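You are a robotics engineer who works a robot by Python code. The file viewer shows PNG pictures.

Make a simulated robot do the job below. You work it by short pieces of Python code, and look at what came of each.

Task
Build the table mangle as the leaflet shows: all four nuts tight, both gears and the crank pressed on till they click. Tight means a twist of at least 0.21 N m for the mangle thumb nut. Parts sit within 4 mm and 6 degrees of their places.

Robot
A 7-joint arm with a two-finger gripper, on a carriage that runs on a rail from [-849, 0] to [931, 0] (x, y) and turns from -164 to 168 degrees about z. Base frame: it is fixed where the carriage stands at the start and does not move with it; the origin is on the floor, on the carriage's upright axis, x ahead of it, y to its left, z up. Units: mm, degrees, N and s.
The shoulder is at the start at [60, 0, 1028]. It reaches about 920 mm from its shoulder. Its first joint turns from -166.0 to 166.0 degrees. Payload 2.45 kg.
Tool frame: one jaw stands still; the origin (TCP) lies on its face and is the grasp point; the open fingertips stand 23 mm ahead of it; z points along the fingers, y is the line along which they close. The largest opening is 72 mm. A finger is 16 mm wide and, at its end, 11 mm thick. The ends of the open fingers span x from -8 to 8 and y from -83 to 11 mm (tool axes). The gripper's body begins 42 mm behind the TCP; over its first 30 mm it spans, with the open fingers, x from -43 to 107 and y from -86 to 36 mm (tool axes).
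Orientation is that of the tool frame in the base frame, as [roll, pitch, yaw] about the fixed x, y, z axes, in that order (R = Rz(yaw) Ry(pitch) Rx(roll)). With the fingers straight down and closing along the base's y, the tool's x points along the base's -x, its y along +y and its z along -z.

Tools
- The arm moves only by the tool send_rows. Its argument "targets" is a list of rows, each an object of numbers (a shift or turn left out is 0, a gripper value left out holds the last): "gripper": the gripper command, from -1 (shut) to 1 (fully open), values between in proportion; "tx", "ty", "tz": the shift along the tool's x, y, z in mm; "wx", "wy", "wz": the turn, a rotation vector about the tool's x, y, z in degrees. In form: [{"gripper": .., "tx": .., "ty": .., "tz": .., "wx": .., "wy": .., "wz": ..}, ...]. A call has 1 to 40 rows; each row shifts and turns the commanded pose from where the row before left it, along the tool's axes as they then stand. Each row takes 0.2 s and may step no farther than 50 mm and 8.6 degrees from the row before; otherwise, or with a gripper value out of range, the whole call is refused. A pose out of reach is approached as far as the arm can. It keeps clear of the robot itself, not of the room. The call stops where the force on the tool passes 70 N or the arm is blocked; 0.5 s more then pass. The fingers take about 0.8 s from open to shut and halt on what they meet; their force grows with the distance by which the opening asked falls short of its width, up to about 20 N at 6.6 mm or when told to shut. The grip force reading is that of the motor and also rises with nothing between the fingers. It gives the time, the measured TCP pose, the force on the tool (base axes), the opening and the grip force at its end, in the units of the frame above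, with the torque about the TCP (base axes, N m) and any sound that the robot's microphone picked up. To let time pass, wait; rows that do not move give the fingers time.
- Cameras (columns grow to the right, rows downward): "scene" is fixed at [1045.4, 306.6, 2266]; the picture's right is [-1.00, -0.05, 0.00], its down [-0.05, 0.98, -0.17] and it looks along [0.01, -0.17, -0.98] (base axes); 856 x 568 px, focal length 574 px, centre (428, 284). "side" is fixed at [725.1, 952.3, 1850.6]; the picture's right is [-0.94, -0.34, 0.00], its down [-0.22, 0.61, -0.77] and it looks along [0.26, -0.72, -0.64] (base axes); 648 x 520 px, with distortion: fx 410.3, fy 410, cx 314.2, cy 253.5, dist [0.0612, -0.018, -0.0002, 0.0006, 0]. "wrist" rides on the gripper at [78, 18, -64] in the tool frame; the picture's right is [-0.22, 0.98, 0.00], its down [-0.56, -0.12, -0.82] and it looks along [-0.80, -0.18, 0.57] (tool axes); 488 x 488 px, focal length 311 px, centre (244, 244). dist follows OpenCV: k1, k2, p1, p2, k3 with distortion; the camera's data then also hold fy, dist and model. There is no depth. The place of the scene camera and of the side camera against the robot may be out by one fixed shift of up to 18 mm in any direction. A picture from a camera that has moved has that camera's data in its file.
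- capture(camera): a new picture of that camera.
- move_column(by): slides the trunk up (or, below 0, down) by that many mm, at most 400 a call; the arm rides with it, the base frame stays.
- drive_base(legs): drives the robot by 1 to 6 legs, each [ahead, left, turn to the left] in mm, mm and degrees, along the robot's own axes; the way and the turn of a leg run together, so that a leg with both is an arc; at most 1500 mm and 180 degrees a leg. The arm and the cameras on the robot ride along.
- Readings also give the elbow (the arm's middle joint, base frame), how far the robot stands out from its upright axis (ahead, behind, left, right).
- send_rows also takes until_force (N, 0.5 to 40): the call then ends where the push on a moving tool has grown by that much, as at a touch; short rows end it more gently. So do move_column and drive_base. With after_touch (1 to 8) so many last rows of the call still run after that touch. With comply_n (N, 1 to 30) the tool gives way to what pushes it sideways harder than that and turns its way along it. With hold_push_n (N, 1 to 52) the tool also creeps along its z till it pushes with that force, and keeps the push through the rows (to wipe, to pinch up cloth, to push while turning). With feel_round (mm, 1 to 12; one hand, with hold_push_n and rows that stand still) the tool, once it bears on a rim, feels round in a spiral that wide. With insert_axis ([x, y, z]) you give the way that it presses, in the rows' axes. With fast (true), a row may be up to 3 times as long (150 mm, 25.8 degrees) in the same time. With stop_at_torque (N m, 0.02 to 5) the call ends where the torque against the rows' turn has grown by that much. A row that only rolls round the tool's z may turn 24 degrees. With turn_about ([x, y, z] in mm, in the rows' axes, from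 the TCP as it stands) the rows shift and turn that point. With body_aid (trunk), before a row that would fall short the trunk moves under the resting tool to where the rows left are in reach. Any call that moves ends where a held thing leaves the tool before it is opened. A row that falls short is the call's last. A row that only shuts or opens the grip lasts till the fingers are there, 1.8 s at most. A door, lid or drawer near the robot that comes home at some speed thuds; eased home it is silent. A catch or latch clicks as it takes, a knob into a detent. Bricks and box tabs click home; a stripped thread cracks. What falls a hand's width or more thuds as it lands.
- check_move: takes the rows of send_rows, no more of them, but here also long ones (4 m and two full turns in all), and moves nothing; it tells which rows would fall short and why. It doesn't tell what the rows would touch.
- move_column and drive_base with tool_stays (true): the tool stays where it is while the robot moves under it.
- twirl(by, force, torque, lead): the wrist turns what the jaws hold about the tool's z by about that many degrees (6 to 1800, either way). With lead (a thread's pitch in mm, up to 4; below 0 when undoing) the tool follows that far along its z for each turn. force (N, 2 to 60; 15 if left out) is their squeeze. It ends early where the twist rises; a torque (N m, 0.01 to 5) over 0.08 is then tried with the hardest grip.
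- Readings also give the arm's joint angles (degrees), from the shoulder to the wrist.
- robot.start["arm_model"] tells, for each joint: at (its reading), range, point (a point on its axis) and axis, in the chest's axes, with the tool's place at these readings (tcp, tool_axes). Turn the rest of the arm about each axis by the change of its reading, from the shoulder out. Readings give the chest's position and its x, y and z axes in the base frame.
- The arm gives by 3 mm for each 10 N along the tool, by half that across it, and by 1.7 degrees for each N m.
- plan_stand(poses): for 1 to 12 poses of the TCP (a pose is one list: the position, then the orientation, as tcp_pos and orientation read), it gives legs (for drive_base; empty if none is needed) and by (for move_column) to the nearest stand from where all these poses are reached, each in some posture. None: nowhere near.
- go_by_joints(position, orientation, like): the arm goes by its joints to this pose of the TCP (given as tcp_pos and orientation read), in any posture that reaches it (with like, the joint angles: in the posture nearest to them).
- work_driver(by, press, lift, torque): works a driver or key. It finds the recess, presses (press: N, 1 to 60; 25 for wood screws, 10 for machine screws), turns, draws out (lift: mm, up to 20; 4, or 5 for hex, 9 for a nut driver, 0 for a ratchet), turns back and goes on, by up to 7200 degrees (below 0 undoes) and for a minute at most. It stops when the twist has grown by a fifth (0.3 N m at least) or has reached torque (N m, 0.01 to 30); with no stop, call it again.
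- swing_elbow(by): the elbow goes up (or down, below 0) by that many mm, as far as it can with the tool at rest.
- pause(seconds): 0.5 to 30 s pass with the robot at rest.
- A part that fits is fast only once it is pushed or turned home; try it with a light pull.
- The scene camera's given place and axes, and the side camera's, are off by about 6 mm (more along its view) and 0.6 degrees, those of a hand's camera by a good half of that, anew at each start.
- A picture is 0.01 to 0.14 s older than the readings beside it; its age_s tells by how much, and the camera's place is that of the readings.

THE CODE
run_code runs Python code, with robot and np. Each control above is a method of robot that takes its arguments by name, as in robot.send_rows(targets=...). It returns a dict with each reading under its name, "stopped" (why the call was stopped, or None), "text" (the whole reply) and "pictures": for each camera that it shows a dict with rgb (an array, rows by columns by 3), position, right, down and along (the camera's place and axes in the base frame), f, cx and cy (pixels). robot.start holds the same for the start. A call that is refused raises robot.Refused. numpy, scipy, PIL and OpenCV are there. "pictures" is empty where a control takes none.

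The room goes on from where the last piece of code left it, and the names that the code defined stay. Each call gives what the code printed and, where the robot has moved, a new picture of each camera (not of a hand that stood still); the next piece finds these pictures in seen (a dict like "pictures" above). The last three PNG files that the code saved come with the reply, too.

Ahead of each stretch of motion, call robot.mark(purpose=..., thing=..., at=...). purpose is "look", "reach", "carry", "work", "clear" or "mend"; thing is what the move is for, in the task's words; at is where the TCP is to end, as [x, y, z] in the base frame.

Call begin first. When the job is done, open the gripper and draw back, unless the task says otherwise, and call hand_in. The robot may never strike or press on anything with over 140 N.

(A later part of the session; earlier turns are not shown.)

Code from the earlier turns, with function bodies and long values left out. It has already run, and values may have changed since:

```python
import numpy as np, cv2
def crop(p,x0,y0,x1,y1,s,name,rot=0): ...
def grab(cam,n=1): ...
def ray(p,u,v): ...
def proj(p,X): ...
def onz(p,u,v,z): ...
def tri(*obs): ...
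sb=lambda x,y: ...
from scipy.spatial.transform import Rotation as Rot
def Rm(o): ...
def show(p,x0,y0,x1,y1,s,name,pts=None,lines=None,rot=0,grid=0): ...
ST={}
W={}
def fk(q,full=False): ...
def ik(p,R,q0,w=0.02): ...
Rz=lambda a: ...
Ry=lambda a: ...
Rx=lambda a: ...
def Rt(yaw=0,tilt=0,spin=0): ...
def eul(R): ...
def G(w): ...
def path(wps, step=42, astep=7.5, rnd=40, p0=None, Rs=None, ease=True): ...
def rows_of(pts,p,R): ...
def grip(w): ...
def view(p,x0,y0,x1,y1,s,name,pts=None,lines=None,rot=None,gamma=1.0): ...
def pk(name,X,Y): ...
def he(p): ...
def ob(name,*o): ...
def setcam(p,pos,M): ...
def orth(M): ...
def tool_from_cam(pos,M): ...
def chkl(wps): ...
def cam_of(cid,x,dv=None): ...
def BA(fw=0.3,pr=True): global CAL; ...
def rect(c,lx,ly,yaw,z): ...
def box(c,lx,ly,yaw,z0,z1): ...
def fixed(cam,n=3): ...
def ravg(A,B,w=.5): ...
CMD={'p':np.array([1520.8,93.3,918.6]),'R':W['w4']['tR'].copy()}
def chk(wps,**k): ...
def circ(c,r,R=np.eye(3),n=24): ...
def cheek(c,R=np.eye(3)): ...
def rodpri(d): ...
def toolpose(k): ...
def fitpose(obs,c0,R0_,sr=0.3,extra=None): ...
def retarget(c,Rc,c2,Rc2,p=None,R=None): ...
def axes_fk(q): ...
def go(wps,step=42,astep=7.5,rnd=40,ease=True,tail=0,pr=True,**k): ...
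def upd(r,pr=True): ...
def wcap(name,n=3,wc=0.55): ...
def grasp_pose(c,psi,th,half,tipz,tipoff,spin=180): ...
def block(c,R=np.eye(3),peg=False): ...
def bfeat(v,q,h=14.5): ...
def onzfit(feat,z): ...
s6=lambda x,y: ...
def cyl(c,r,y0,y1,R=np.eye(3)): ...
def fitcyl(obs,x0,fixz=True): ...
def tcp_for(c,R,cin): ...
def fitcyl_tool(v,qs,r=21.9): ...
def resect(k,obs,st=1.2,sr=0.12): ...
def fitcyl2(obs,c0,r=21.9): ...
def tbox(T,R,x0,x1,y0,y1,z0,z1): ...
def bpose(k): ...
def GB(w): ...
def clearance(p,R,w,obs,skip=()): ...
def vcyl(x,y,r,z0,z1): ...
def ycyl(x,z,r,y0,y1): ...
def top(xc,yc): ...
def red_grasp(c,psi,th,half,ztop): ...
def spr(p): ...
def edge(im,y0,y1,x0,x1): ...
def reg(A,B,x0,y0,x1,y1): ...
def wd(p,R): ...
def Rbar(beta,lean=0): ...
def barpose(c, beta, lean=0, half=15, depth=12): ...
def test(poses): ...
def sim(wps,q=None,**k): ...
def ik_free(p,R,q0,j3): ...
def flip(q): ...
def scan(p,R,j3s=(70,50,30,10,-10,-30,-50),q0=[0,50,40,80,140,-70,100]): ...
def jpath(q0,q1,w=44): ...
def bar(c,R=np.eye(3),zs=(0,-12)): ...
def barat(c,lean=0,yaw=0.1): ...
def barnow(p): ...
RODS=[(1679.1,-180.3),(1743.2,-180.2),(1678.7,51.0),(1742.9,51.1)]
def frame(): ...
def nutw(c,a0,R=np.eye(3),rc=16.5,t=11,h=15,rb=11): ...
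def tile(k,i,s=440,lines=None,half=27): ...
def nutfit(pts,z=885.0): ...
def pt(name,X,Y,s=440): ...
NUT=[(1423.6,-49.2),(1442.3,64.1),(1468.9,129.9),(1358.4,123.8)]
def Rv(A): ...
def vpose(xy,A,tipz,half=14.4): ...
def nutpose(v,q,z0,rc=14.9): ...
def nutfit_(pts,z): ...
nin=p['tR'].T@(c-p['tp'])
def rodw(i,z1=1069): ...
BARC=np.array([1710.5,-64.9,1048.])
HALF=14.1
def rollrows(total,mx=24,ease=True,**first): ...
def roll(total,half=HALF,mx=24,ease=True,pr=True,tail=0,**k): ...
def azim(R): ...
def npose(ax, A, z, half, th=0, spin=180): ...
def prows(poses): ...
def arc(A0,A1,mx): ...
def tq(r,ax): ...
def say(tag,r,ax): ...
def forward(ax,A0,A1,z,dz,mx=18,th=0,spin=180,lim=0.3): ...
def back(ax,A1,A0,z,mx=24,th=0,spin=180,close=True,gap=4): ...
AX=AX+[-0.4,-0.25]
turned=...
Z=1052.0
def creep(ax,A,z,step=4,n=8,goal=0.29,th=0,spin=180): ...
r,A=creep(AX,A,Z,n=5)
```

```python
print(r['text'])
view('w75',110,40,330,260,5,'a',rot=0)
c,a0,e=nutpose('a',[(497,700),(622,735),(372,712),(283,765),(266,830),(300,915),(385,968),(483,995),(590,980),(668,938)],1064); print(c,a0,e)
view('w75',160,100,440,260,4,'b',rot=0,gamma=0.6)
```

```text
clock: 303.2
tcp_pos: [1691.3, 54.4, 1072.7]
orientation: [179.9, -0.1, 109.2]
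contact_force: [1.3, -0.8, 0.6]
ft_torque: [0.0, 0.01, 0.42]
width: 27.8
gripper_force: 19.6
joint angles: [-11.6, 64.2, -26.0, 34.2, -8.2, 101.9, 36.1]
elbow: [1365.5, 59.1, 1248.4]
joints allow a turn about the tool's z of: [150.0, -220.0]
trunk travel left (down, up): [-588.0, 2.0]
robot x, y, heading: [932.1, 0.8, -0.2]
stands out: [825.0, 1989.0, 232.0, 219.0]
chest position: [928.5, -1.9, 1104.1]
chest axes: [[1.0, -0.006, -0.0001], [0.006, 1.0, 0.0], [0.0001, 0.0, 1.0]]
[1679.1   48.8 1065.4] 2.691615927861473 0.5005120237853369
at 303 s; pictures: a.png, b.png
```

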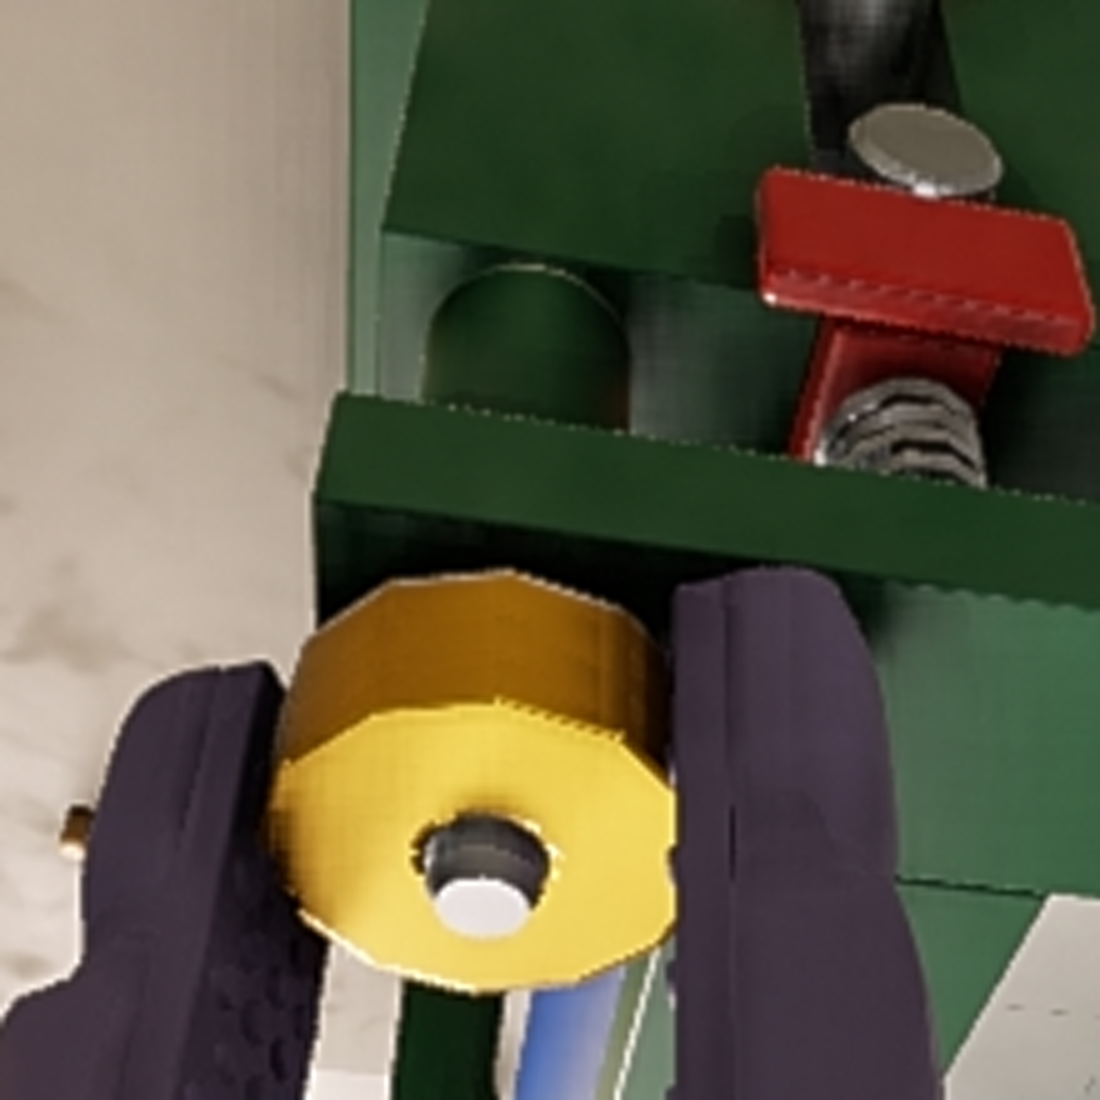

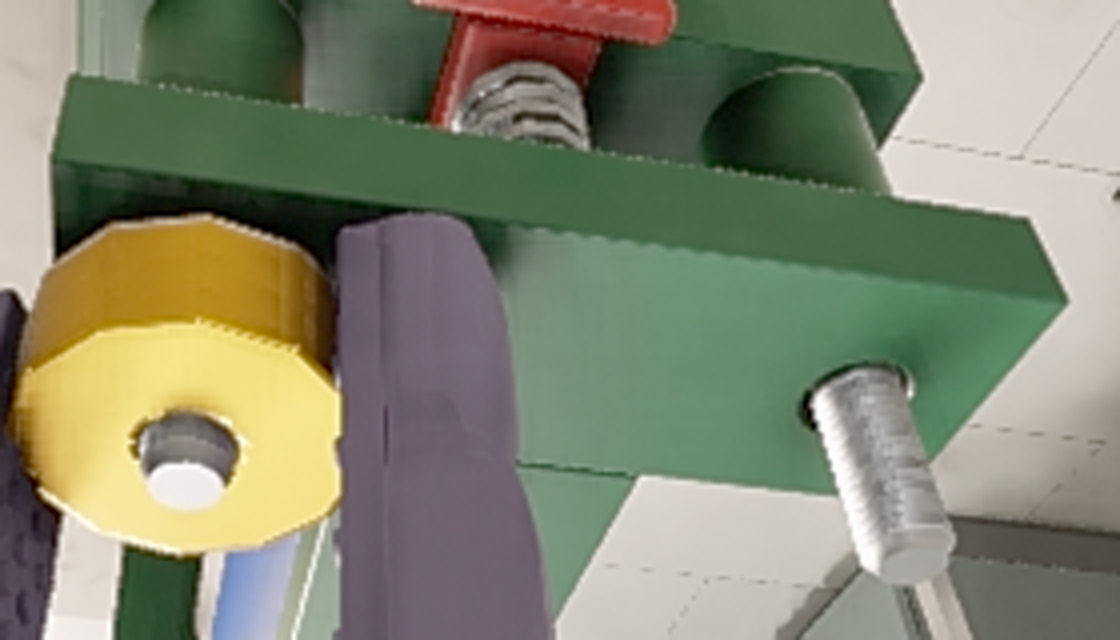

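```python
feat=[(pk('b',52,157),(-45,15,0)),(pk('b',70,73),(-45,15,-12)),(pk('b',1069,300),(45,15,0)),(pk('b',1029,217),(45,15,-12)),(pk('b',636,477),(16,-15,0)),(pk('b',857,400),(32,0,0))]
cb,Rb=fitpose(feat,BARC+[0,115.6,0],np.eye(3),sr=0.3); print(np.round(cb,2),np.round(eul(Rb),2),np.round(cb+Rb@[-32,0,0],2))
hc=cb+Rb@[-32,0,0]
for nm,q in (('bore',(485,857)),('rodtop',(482,907))):
    zs=np.arange(1058,1075,.1); d=[np.linalg.norm(onz(*pk('a',*q),z)[:2]-hc[:2]) for z in zs]; print(nm,round(zs[np.argmin(d)]-hc[2],1),round(min(d),1))
SH=np.array([988.5,0.5,1104.])
for A_ in (-20,-45,-75,-105,-135,-165,-195,-225):
    print(A_,[wd(*npose(RODS[0],A_,z,HALF)) for z in (1081,1057,1052)])
```

```text
res px [-0.1, 0.3, 0.1, -0.8, 0.3, 0.8, -0.3, -0.3, 1.1, 0.1, -1.3, -0.2]
[1710.8   49.1 1049.7] [-0.1  0.1  0.2] [1678.8   49.  1049.7]
bore 15.5 0.1
rodtop 19.8 0.2
-20 [735.6, 730.0, 728.9]
-45 [729.9, 724.3, 723.2]
-75 [724.9, 719.2, 718.1]
-105 [723.1, 717.4, 716.3]
-135 [725.0, 719.3, 718.2]
-165 [730.1, 724.4, 723.4]
-195 [736.9, 731.4, 730.3]
-225 [743.7, 738.2, 737.2]
at 303 s; pictures: none, as the robot has not moved
```

```python
robot.mark(purpose='clear',thing='thumb nut',at=[float(v) for v in CMD['p']+[0,0,30]])
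grip(38)
pg,Rg=vpose(NUT[1],-139.3,873,17.7); pre=pg+[0,0,30]
p1,R1=npose(AX,A,1054,18); p2,R2=npose(AX,A+4,1082,18)
wps=[(p1,R1,38),(p2,R2,38),(np.array([1600,55,1105.]),Rv(A+35),40),(pre+[12,0,55],Rv(-148),40),(pre,Rg,40)]
chk(wps,rnd=18,astep=8.2)
robot.mark(purpose='reach',thing='thumb nut',at=[float(v) for v in pg])
r=go(wps,rnd=18,astep=8.2)
p=wcap('w76')
view('w76',120,40,340,260,5,'a',lines=nutw([*NUT[1],885.4],-4.3,rc=15,rb=9.5),rot=0)
```

```text
t 303.7 p [1691.6, 54.6, 1072.7] o [179.9, -0.1, 108.8] F [0.8, 1.0, -0.4] T [0.0, -0.01, 0.0] w 37.6 gf 0.0 q [-11.6, 64.3, -26.1, 34.0, -8.2, 102.0, 36.5] ['mean force: [1.37, 0.28, 0.14]']
17 every row is in reach
t 307.5 p [1431.6, 78.4, 924.6] o [179.8, 0.0, -139.2] F [0.3, 0.6, -0.4] T [-0.01, 0.04, -0.02] w 39.8 gf 0.1 q [-8.4, 40.1, 2.5, 117.5, -10.1, 26.2, -34.2] []
  cmd [1430.8   77.5  926. ] reading-cmd [0.84, 0.88, -1.4] [0.15, 0.13, 0.1]
w76 cam-cmd [0.23, 1.11, -1.05] read-cmd [0.84, 0.88, -1.4]
at 308 s; pictures: scene, wrist, side, a.png
```

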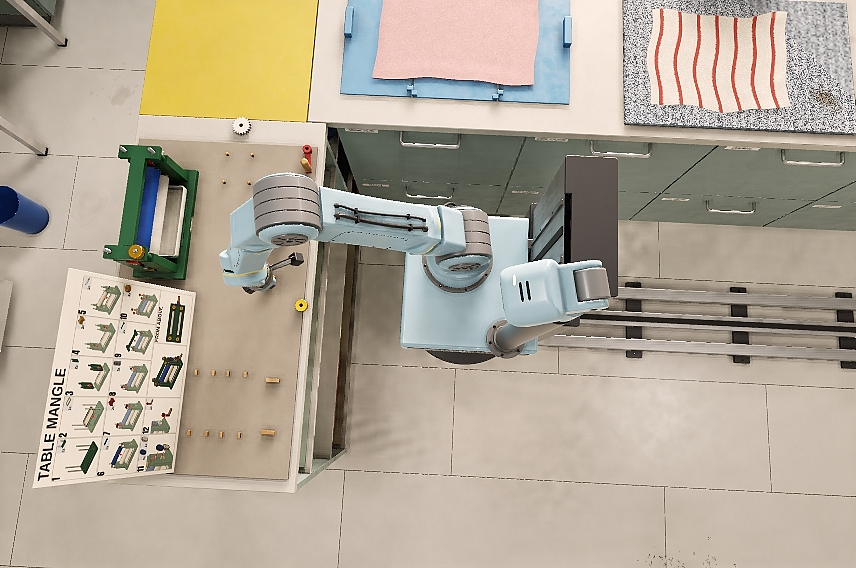

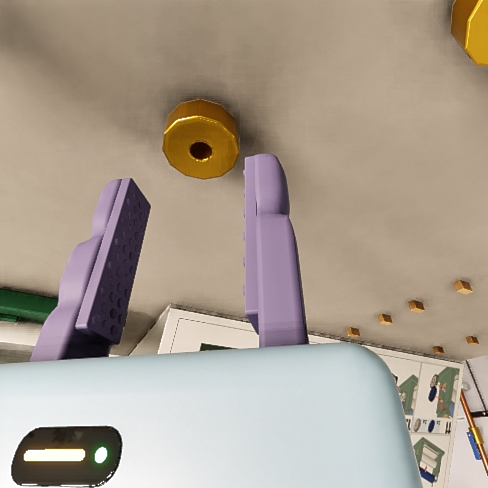

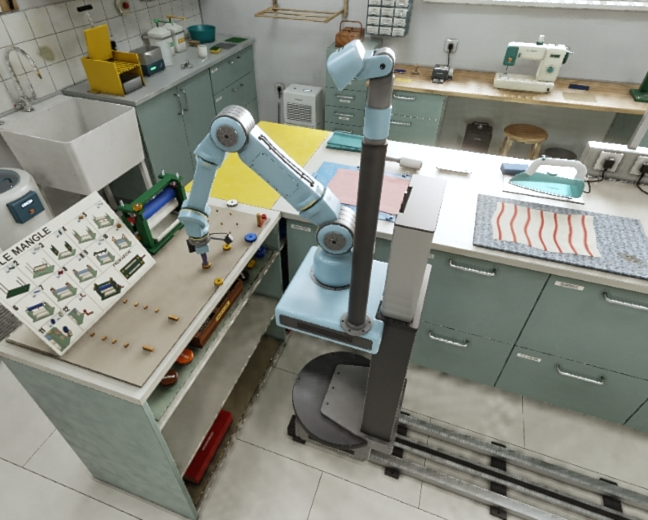

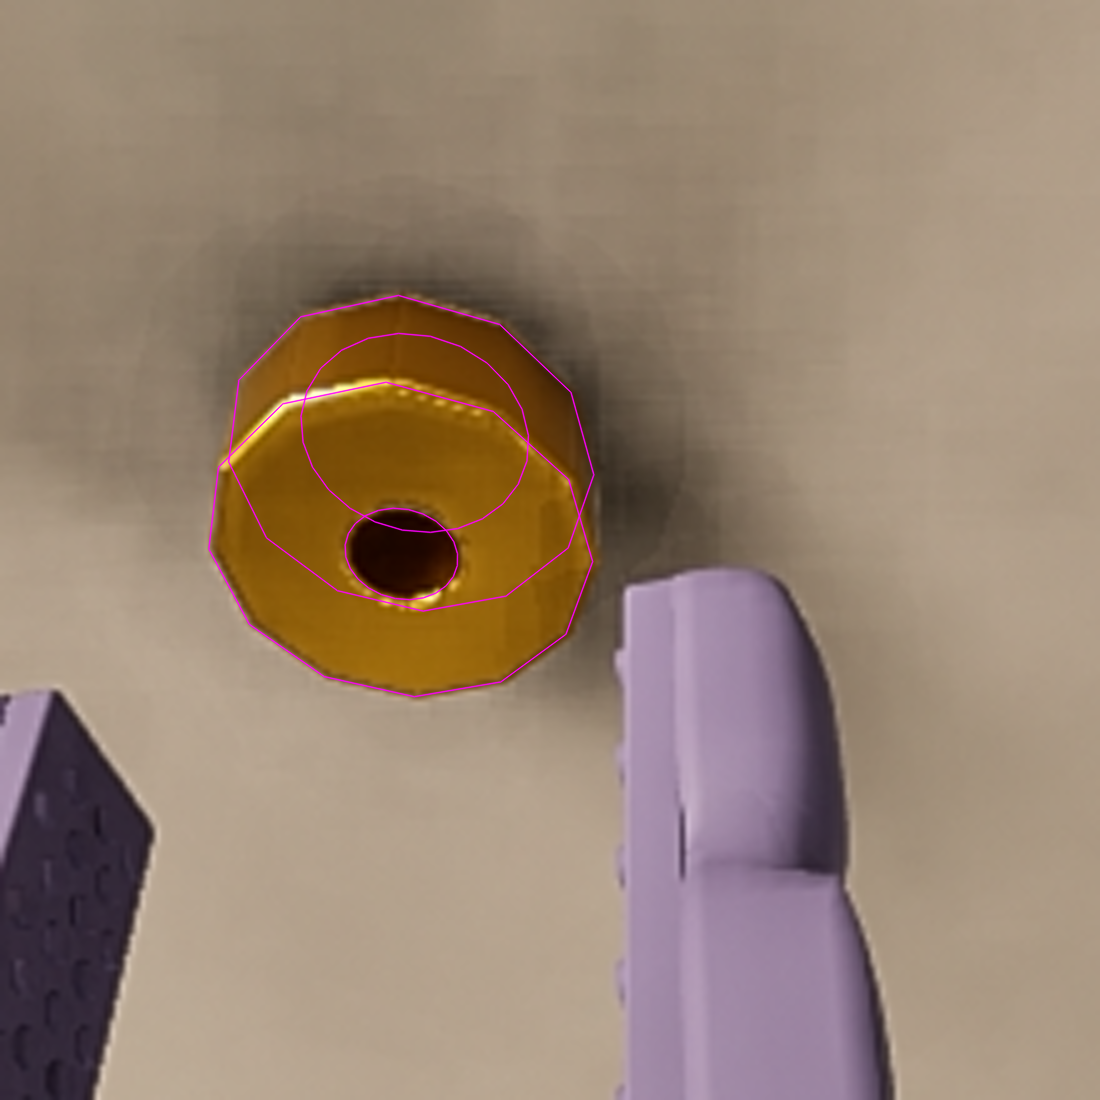

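```python
n=np.array(NUT[1])-[0.25,0.45]
pg,Rg=vpose(n,-139.3,874,17.6)
r=go([(pg,Rg)],step=14,until_force=4); print(r['stopped'])
if not r['stopped']:
    r=go([(pg-2.8*Rg[:,1],Rg)],ease=False)
    grip(0)
p=wcap('w77')
view('w77',130,110,290,270,7,'a',lines=nutw(p['tp']+p['tR']@nin,-4.3,rc=15,rb=9.5),rot=0)
```

```text
t 309.1 p [1431.1, 78.5, 895.5] o [179.7, -0.1, -139.4] F [0.0, 0.7, 0.7] T [-0.01, 0.03, -0.01] w 39.8 gf 0.1 q [-8.6, 43.7, 2.2, 117.4, -9.3, 22.1, -32.8] []
  cmd [1430.6   77.   897. ] reading-cmd [0.53, 1.51, -1.5] [0.16, 0.27, -0.1]
None
t 309.7 p [1431.5, 76.5, 895.2] o [179.7, -0.1, -139.4] F [-1.0, -0.2, 0.6] T [0.0, 0.03, -0.04] w 39.8 gf 0.1 q [-8.4, 43.9, 2.2, 117.1, -9.4, 22.2, -33.0] []
  cmd [1432.4   74.9  897. ] reading-cmd [-0.9, 1.63, -1.8] [0.16, 0.27, -0.1]
t 310.5 p [1431.7, 76.4, 895.1] o [179.7, -0.1, -139.4] F [-0.2, 0.1, 0.4] T [-0.04, -0.02, -0.02] w 27.9 gf 19.7 q [-8.4, 43.9, 2.2, 117.1, -9.4, 22.2, -33.0] ['mean force: [-0.27, -0.3, 0.14]']
w77 cam-cmd [0.51, 2.1, -0.62] read-cmd [-0.7, 1.53, -1.9]
at 311 s; pictures: scene, wrist, side, a.png
```

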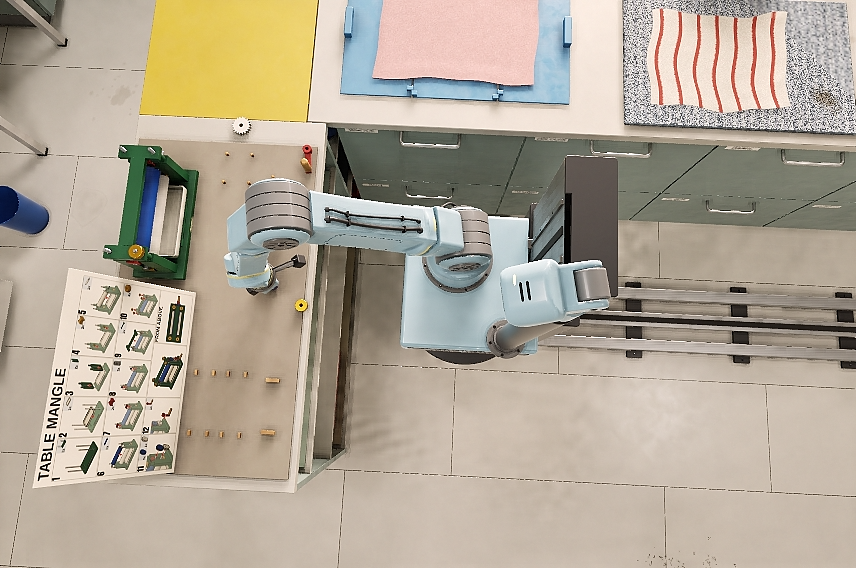

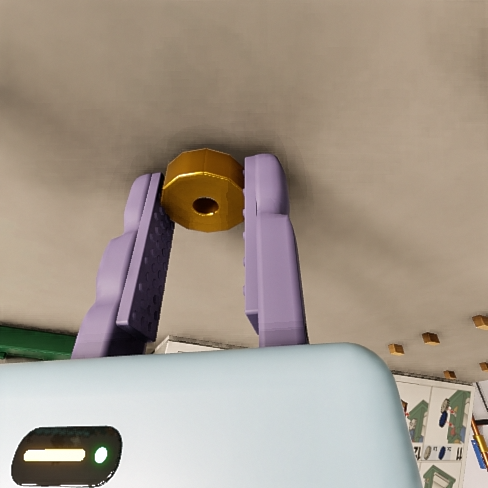

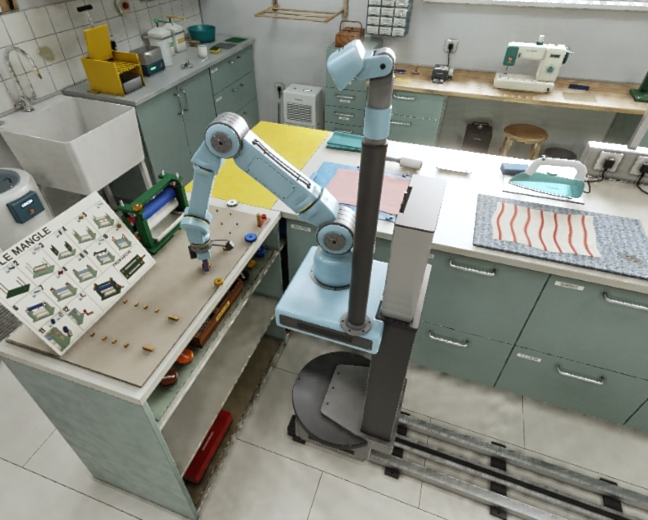

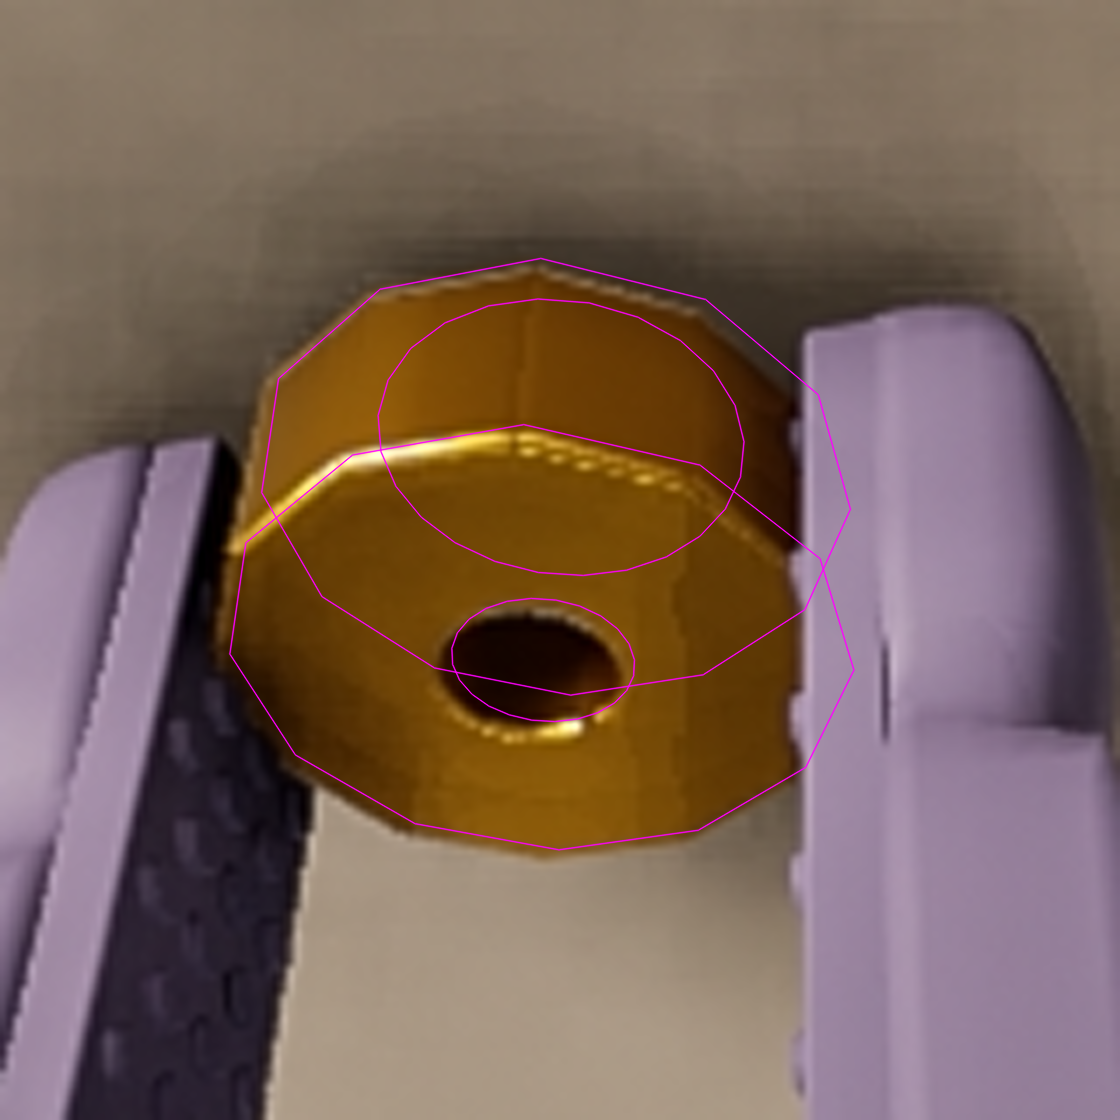

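```python
c,a0,e=nutpose('a',[(513,432),(695,475),(790,555),(343,460),(232,548),(218,655),(290,775),(410,835),(553,859),(695,835)],885.4); print(c,a0,e)
nin=p['tR'].T@(c-p['tp']); print(nin)
RN=Rv(-80); pH=np.array([1678.6,-181.3,1069+7+15.5])-RN@nin; print(pH,wd(pH,RN))
wps=[(CMD['p']+[2,0,50],CMD['R']),(np.array([1615,-150,1110.]),Rv(-86)),(pH+[-2,0,6],RN),(pH,RN)]
chk(wps,rnd=25)
robot.mark(purpose='carry',thing='thumb nut',at=[float(v) for v in pH-[0,0,22]])
r=go(wps,rnd=25)
p=wcap('w78')
BARC=np.array([1710.5,-64.9,1048.])
view('w78',0,60,300,240,4,'a',lines=rodw(0)+rodw(1)+bar(BARC,zs=(0,)),rot=0,gamma=0.7)
view('w78',160,60,280,180,9,'b',rot=0,gamma=0.7)
view('w78',0,70,130,200,8,'c',rot=0,gamma=0.7)
```

```text
[1440.3   64.9  886.2] -3.7427204647019217 0.27154072113347105
[  1.  -13.5  10.1]
[1665.2 -182.7 1101.6] 723.7
13 every row is in reach
t 313.6 p [1665.5, -181.4, 1099.7] o [179.7, 0.3, -80.1] F [-0.9, 0.6, -1.1] T [-0.02, 0.0, 0.01] w 27.9 gf 19.9 q [17.8, 62.2, 12.6, 31.5, -44.4, 105.7, -144.8] []
  cmd [1665.2 -182.7 1101.6] reading-cmd [0.34, 1.29, -1.93] [0.24, 0.35, -0.1]
w78 cam-cmd [0.63, 2.11, -1.26] read-cmd [0.34, 1.29, -1.93]
at 314 s; pictures: scene, wrist, side, a.png, b.png, c.png
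```

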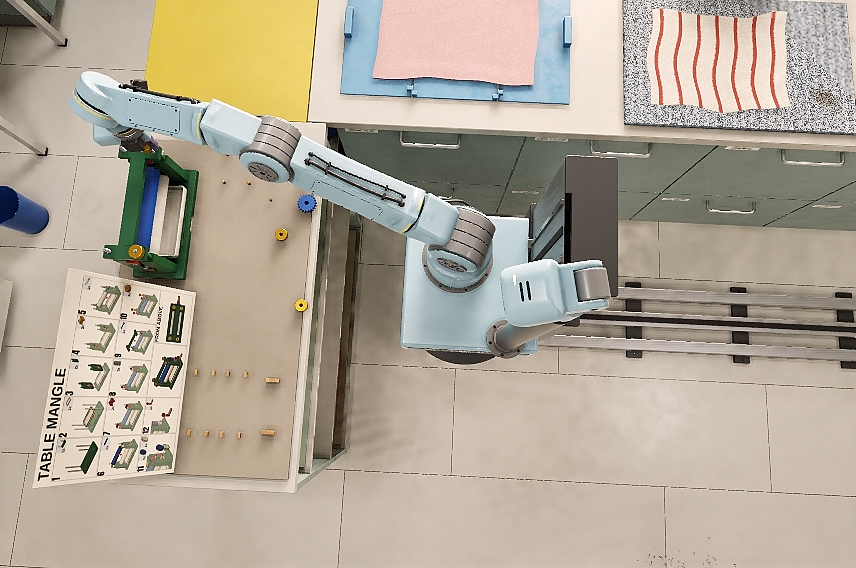

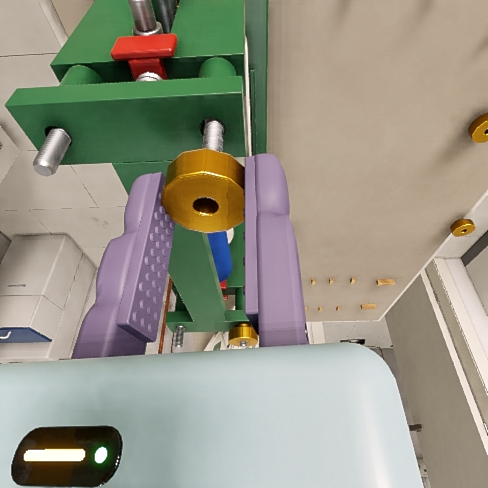

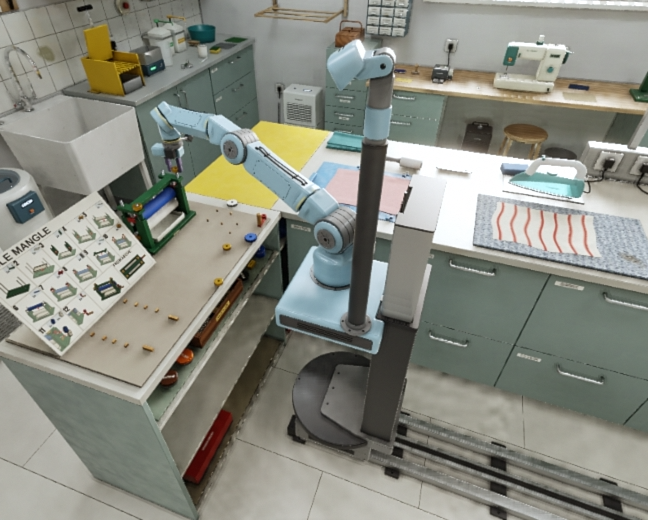

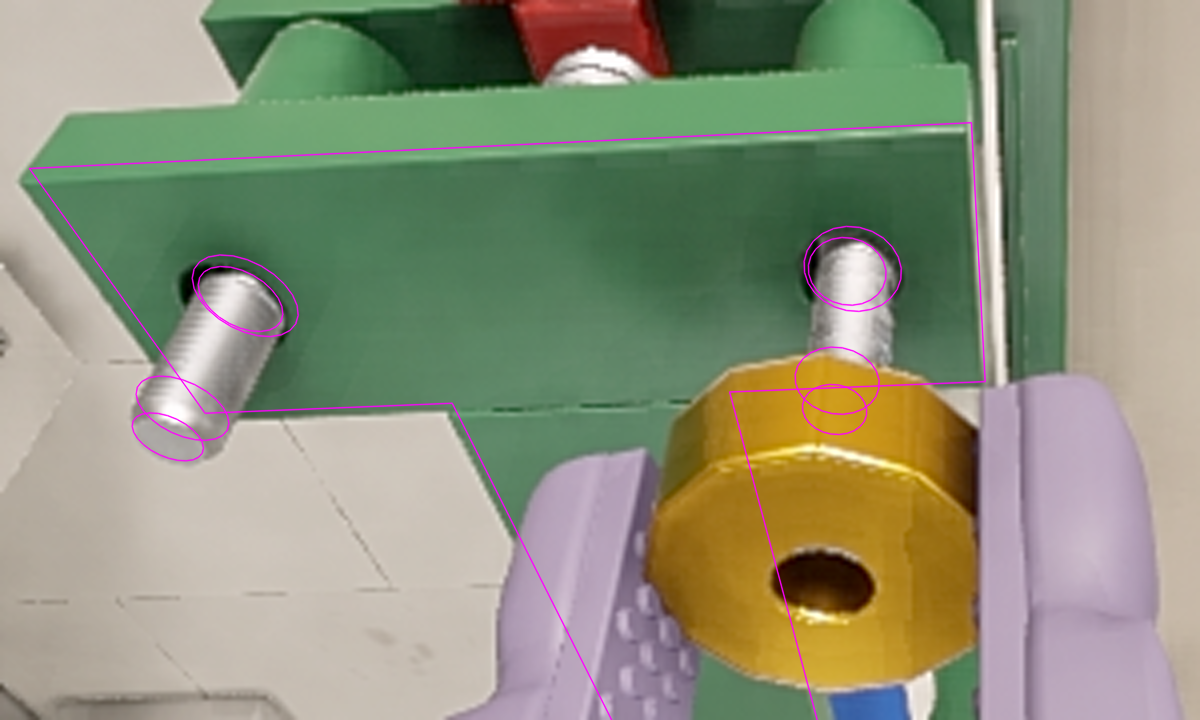

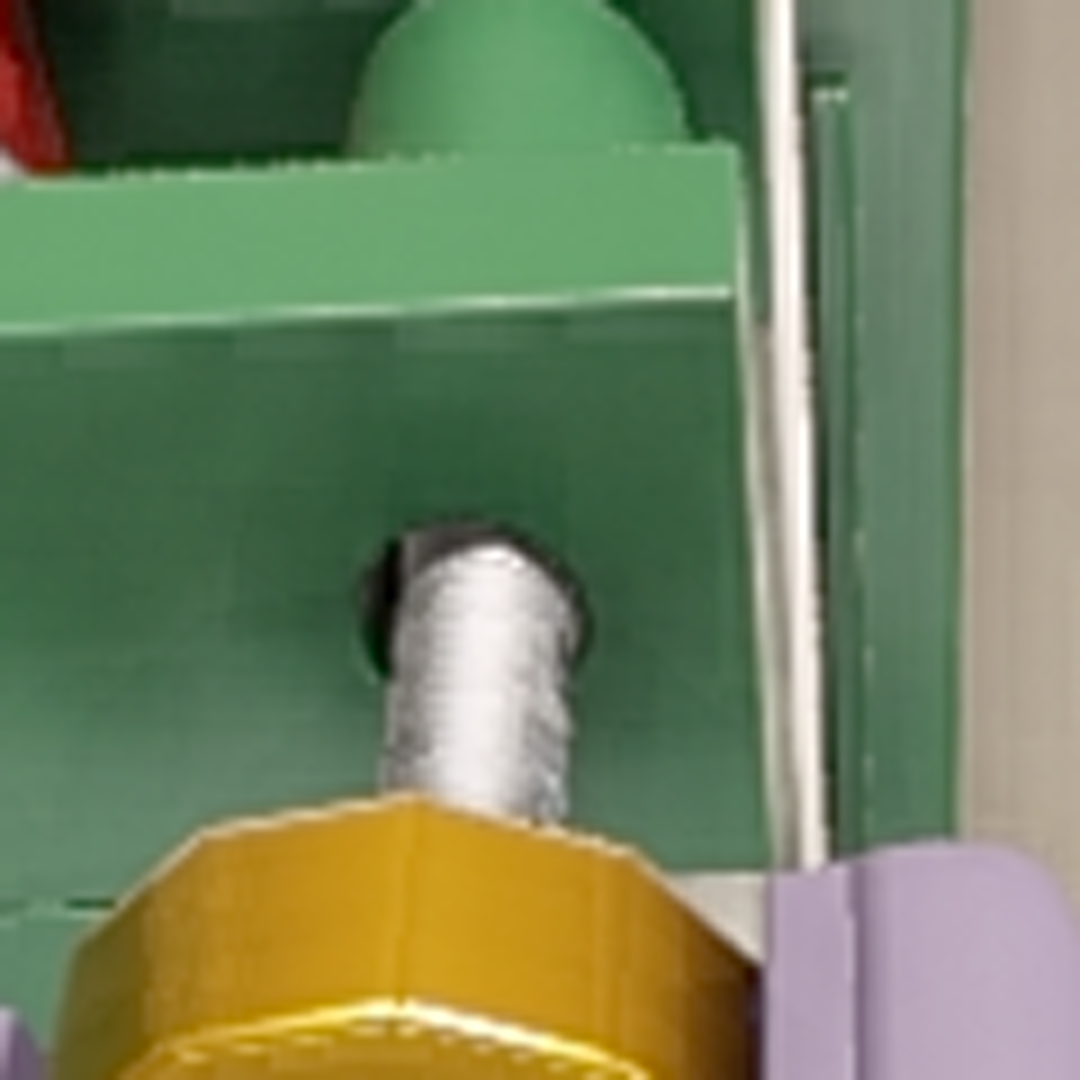

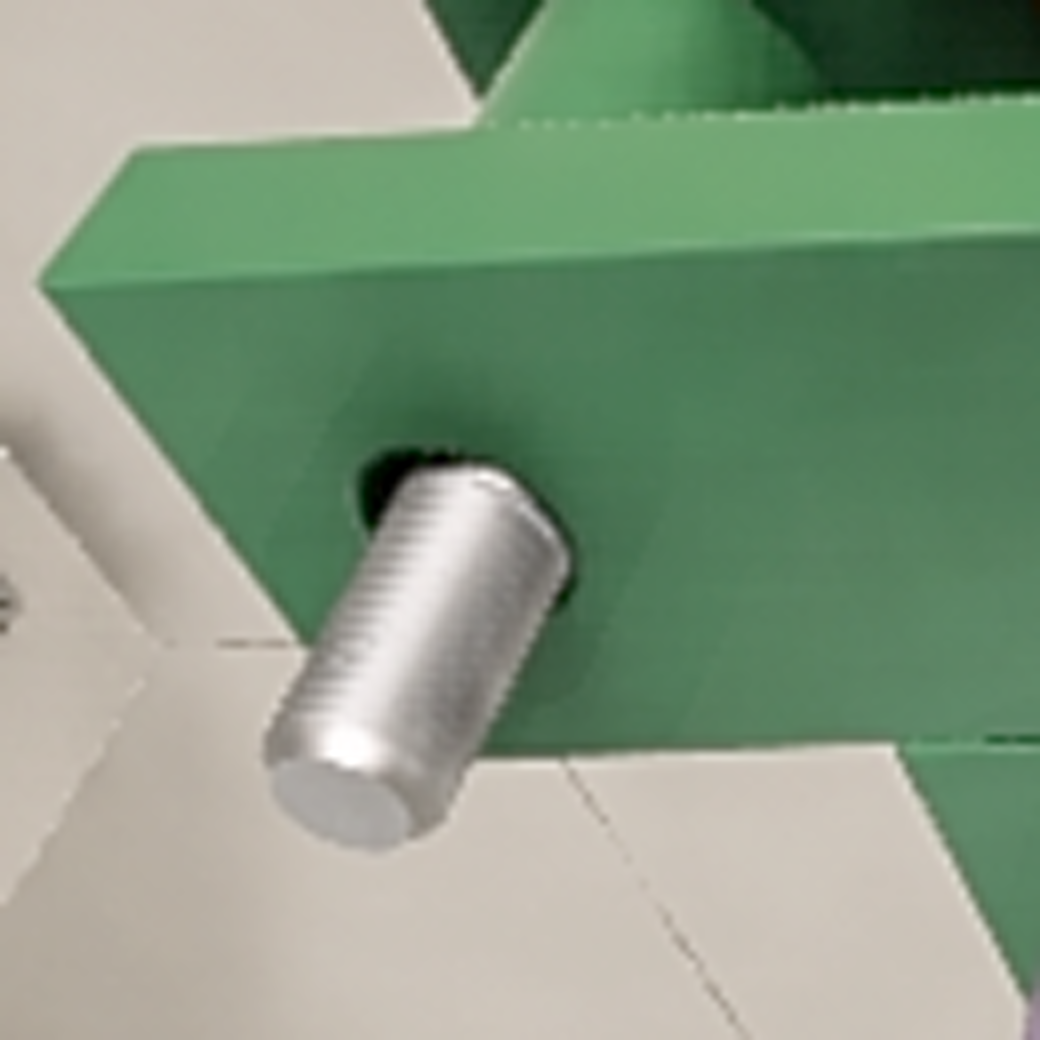

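```python
feat=[(pk('c',38,285),(45,-15,0)),(pk('c',135,148),(45,-15,-12)),(pk('b',741,291),(-45,-15,0)),(pk('b',740,143),(-45,-15,-12)),(pk('c',897,744),(16,15,0)),(pk('b',775,872),(-45,15,0)),(pk('b',477,618),(-32,0,0))]
cb,Rb=fitpose(feat,BARC+[0,-115.6,0],np.eye(3),sr=0.2); print(np.round(cb,2),np.round(eul(Rb),2),'hole',np.round(cb+Rb@[-32,0,0],2))
p=W['w78']; nut=p['tp']+p['tR']@nin; print('nut',nut)
fr=onz(*pk('c',340,805),cb[2]+20.2); print('far rod top',fr, 'near from far',fr-[64,0,0])
print('near rod sides',[np.round(onz(*pk('b',*q),cb[2]+z),1) for q,z in (((390,700),5),((578,700),5),((382,785),10),((568,810),11))], onz(*pk('b',487,541),cb[2]+0.5))
```

```text
res px [-0.0, -0.3, 0.6, -0.3, 0.1, -0.0, -0.0, -0.5, -0.2, 0.5, 0.0, 0.2, -0.3, 0.8]
[1710.6 -180.6 1049.7] [-0.1 -0.4  0.1] hole [1678.6 -180.7 1049.5]
nut [1678.8 -180.5 1090.7]
far rod top [1742.6 -180.4 1069.9] near from far [1678.6 -180.4 1069.9]
near rod sides [array([1682.1, -180.7, 1054.7]), array([1673.7, -180.3, 1054.7]), array([1682.2, -180.1, 1059.7]), array([1674.1, -179.1, 1060.7])] [1677.4 -185.4 1050.2]
at 314 s; pictures: none, as the robot has not moved
```

```python
def push(dxy,dz,n,F=5,**k):
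    p0=CMD['p']+[dxy[0],dxy[1],0]; R=CMD['R'].copy()
    rows,_,_=prows([(p0+[0,0,dz],R)]+[{'tx':0.0}]*n)
    r=robot.send_rows(targets=rows,hold_push_n=F,**k); upd(r)
    CMD['p']=np.array([p0[0],p0[1],ST['p'][2]]); return r
e0=ST['p'][2]-CMD['p'][2]
r=go([(CMD['p']+[-0.8,-0.2,-2.5],RN)],ease=False,pr=False)
r=push((0,0),-1,8,6); print('nut top',ST['p']+RN@nin,e0)
p=wcap('w79')
view('w79',110,40,330,260,5,'a',rot=0)
```

```text
t 316.1 p [1664.2, -181.8, 1077.8] o [180.0, 0.3, -80.2] F [1.2, -0.4, 7.3] T [0.05, -0.07, 0.03] w 27.9 gf 19.7 q [18.6, 61.8, 13.6, 36.4, -42.4, 99.6, -141.2] ['mean force: [0.37, -0.12, 0.4]']
nut top [1677.6 -180.4 1067.7] -1.9283359080782247
w79 cam-cmd [1.5, 0.73, 2.33] read-cmd [-0.16, 1.09, 0.0]
at 316 s; pictures: scene, wrist, side, a.png
```

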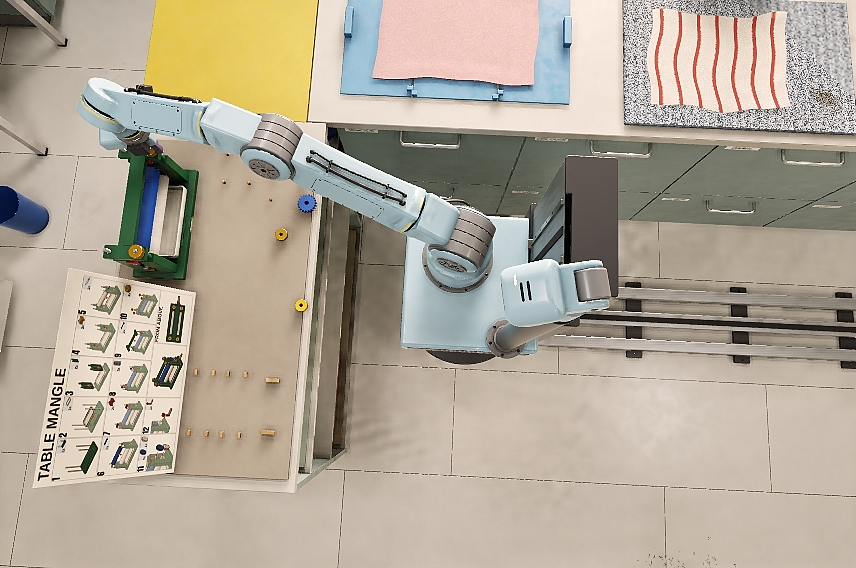

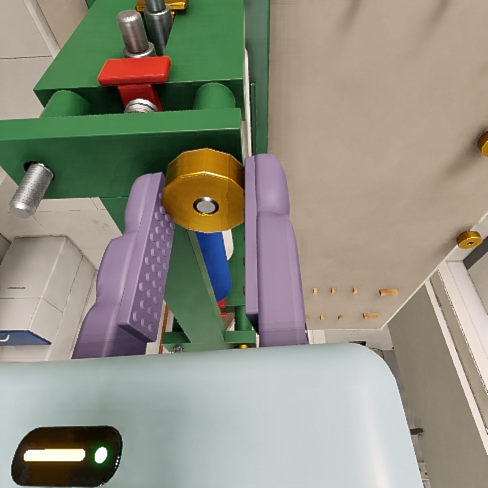

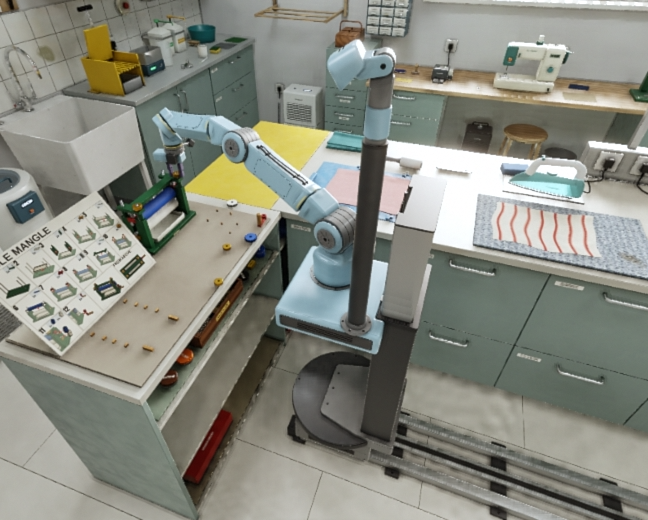

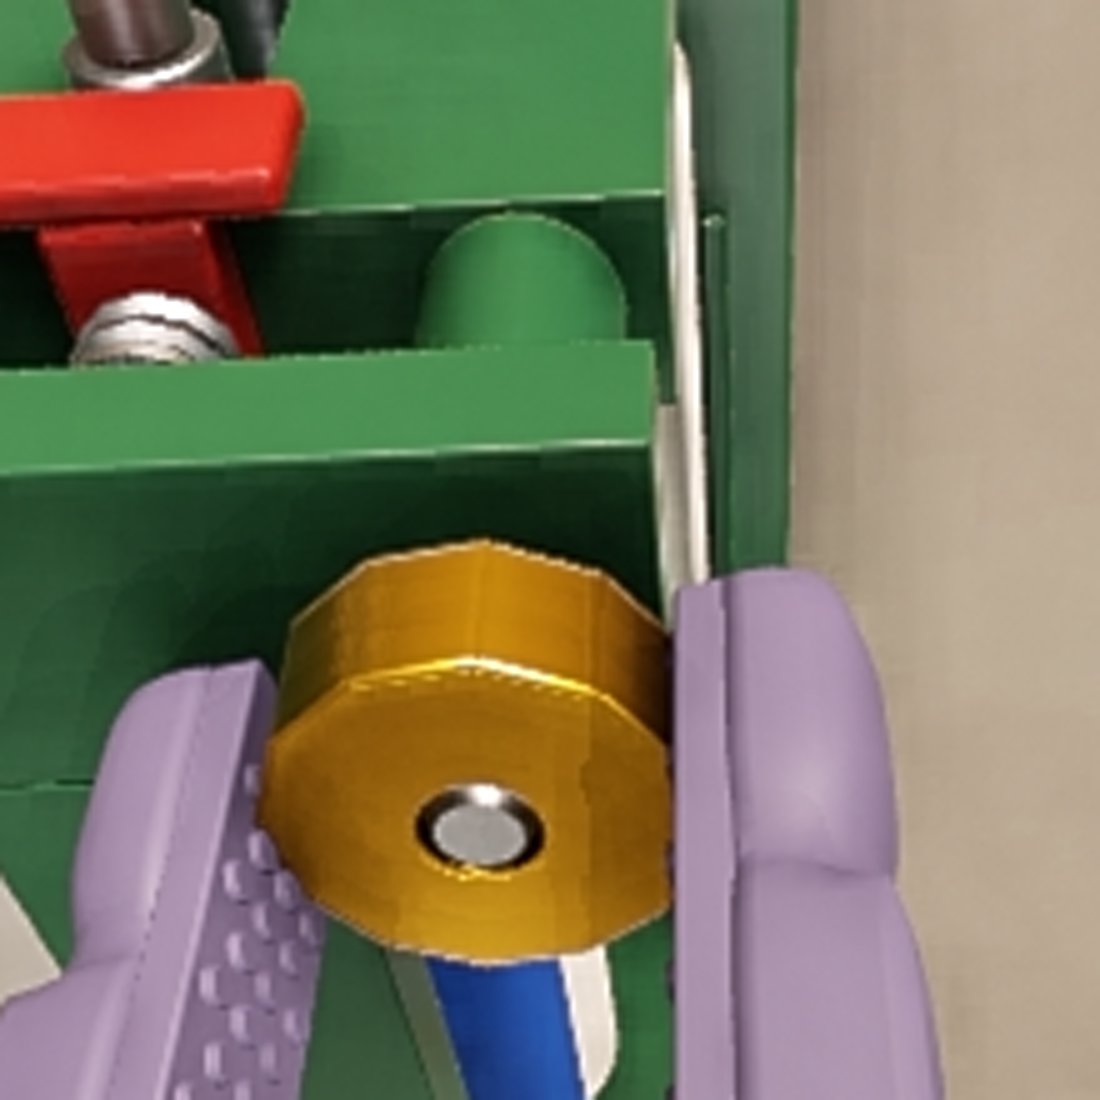

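```python
def first(ax,dA,dz=0.3,mx=12):
    p0,R0_=CMD['p'].copy(),CMD['R'].copy(); c=np.array([ax[0],ax[1],p0[2]])
    rows,p,R=prows([(c+Rz(a)@(p0-c)-[0,0,dz*a/dA],Rz(a)@R0_) for a in arc(0,dA,mx)])
    r=robot.send_rows(targets=rows,fast=mx>8.5,stop_at_torque=0.3); upd(r,False)
    if r['stopped']: CMD['p'],CMD['R']=ST['p'].copy(),ST['R'].copy()
    else: CMD['p'],CMD['R']=p,R
    say('first',r,ax); return r
def screw(ax,A,A0,A1,Z,turned,th=0,spin=180,nmax=3,mx=18,mxb=24,slow_from=930,gain=0.08):
    for k in range(nmax):
        r=back(ax,A,A0,Z,mx=mxb,th=th,spin=spin)
        if r['stopped']: break
        dz=(A0-A1)/360*1.25
        r,A=forward(ax,A0,A1,Z,dz,mx=mx if turned+(A0-A1)<slow_from+60 else 8,th=th,spin=spin,lim=0.22); Z-=(A0-A)/360*1.25; turned+=A0-A
        if r['stopped']: break
        ax=ax+gain*np.array(r['contact_force'][:2])
    print('turned',turned,'Z',Z,'ax',ax); return r,ax,A,Z,turned
AX=(CMD['p']+RN@[nin[0],-HALF,0])[:2]; print(AX)
robot.mark(purpose='work',thing='thumb nut',at=[float(v) for v in npose(AX,-170,1052,HALF)[0]])
r=first(AX,-90)
if not r['stopped']:
    r,AX,A,Z,turned=screw(AX,-170,-50,-170,1056.3,90,nmax=3)
p=wcap('w80')
view('w80',110,40,330,260,5,'a',rot=0)
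```

```text
[1678.4 -181.4]
first t 318.4 A -169.7 F [0.0, -0.5, 4.7] Tz 0.02 Tax 0.02 w 27.0 gf 19.6 e [1.2, 1.5, 0.3] q [13, 64, -1, 30, -32, 104, -57]  []
back t 321.6 A -49.9 F [-1.3, -1.3, 0.9] Tz 0.01 Tax 0.011 w 28.7 gf 20.5 e [-0.0, -1.0, -1.7] q [23, 65, 32, 33, -61, 104, -170]  []
fwd t 323.6 A -170.2 F [-7.0, 0.5, 1.2] Tz -0.08 Tax 0.028 w 28.7 gf 20.0 e [-0.9, 1.8, -1.1] q [17, 64, 16, 31, -47, 103, -51]  []
back t 327.5 A -49.8 F [-1.4, -2.0, 0.8] Tz 0.05 Tax 0.057 w 28.7 gf 20.1 e [1.3, 0.5, -1.9] q [26, 68, 46, 32, -76, 108, -168]  []
fwd t 329.5 A -170.3 F [-7.6, -0.1, 1.2] Tz -0.04 Tax 0.076 w 28.7 gf 19.6 e [-0.4, 1.4, -3.2] q [22, 67, 40, 30, -71, 108, -48]  []
back t 332.7 A -49.8 F [3.2, 1.3, -1.2] Tz 0.04 Tax 0.05 w 27.1 gf 20.3 e [0.5, 1.8, -2.9] q [26, 67, 46, 33, -75, 108, -168]  []
fwd t 334.8 A -170.0 F [7.0, -0.1, 1.3] Tz 0.13 Tax 0.023 w 27.1 gf 19.7 e [1.9, 1.4, -3.6] q [23, 67, 41, 32, -70, 107, -47]  []
turned 450 Z 1055.0499999999997 ax [1677.8 -181.4]
w80 cam-cmd [1.35, 0.78, -2.11] read-cmd [1.9, 1.37, -3.65]
at 335 s; pictures: scene, wrist, side, a.png
```

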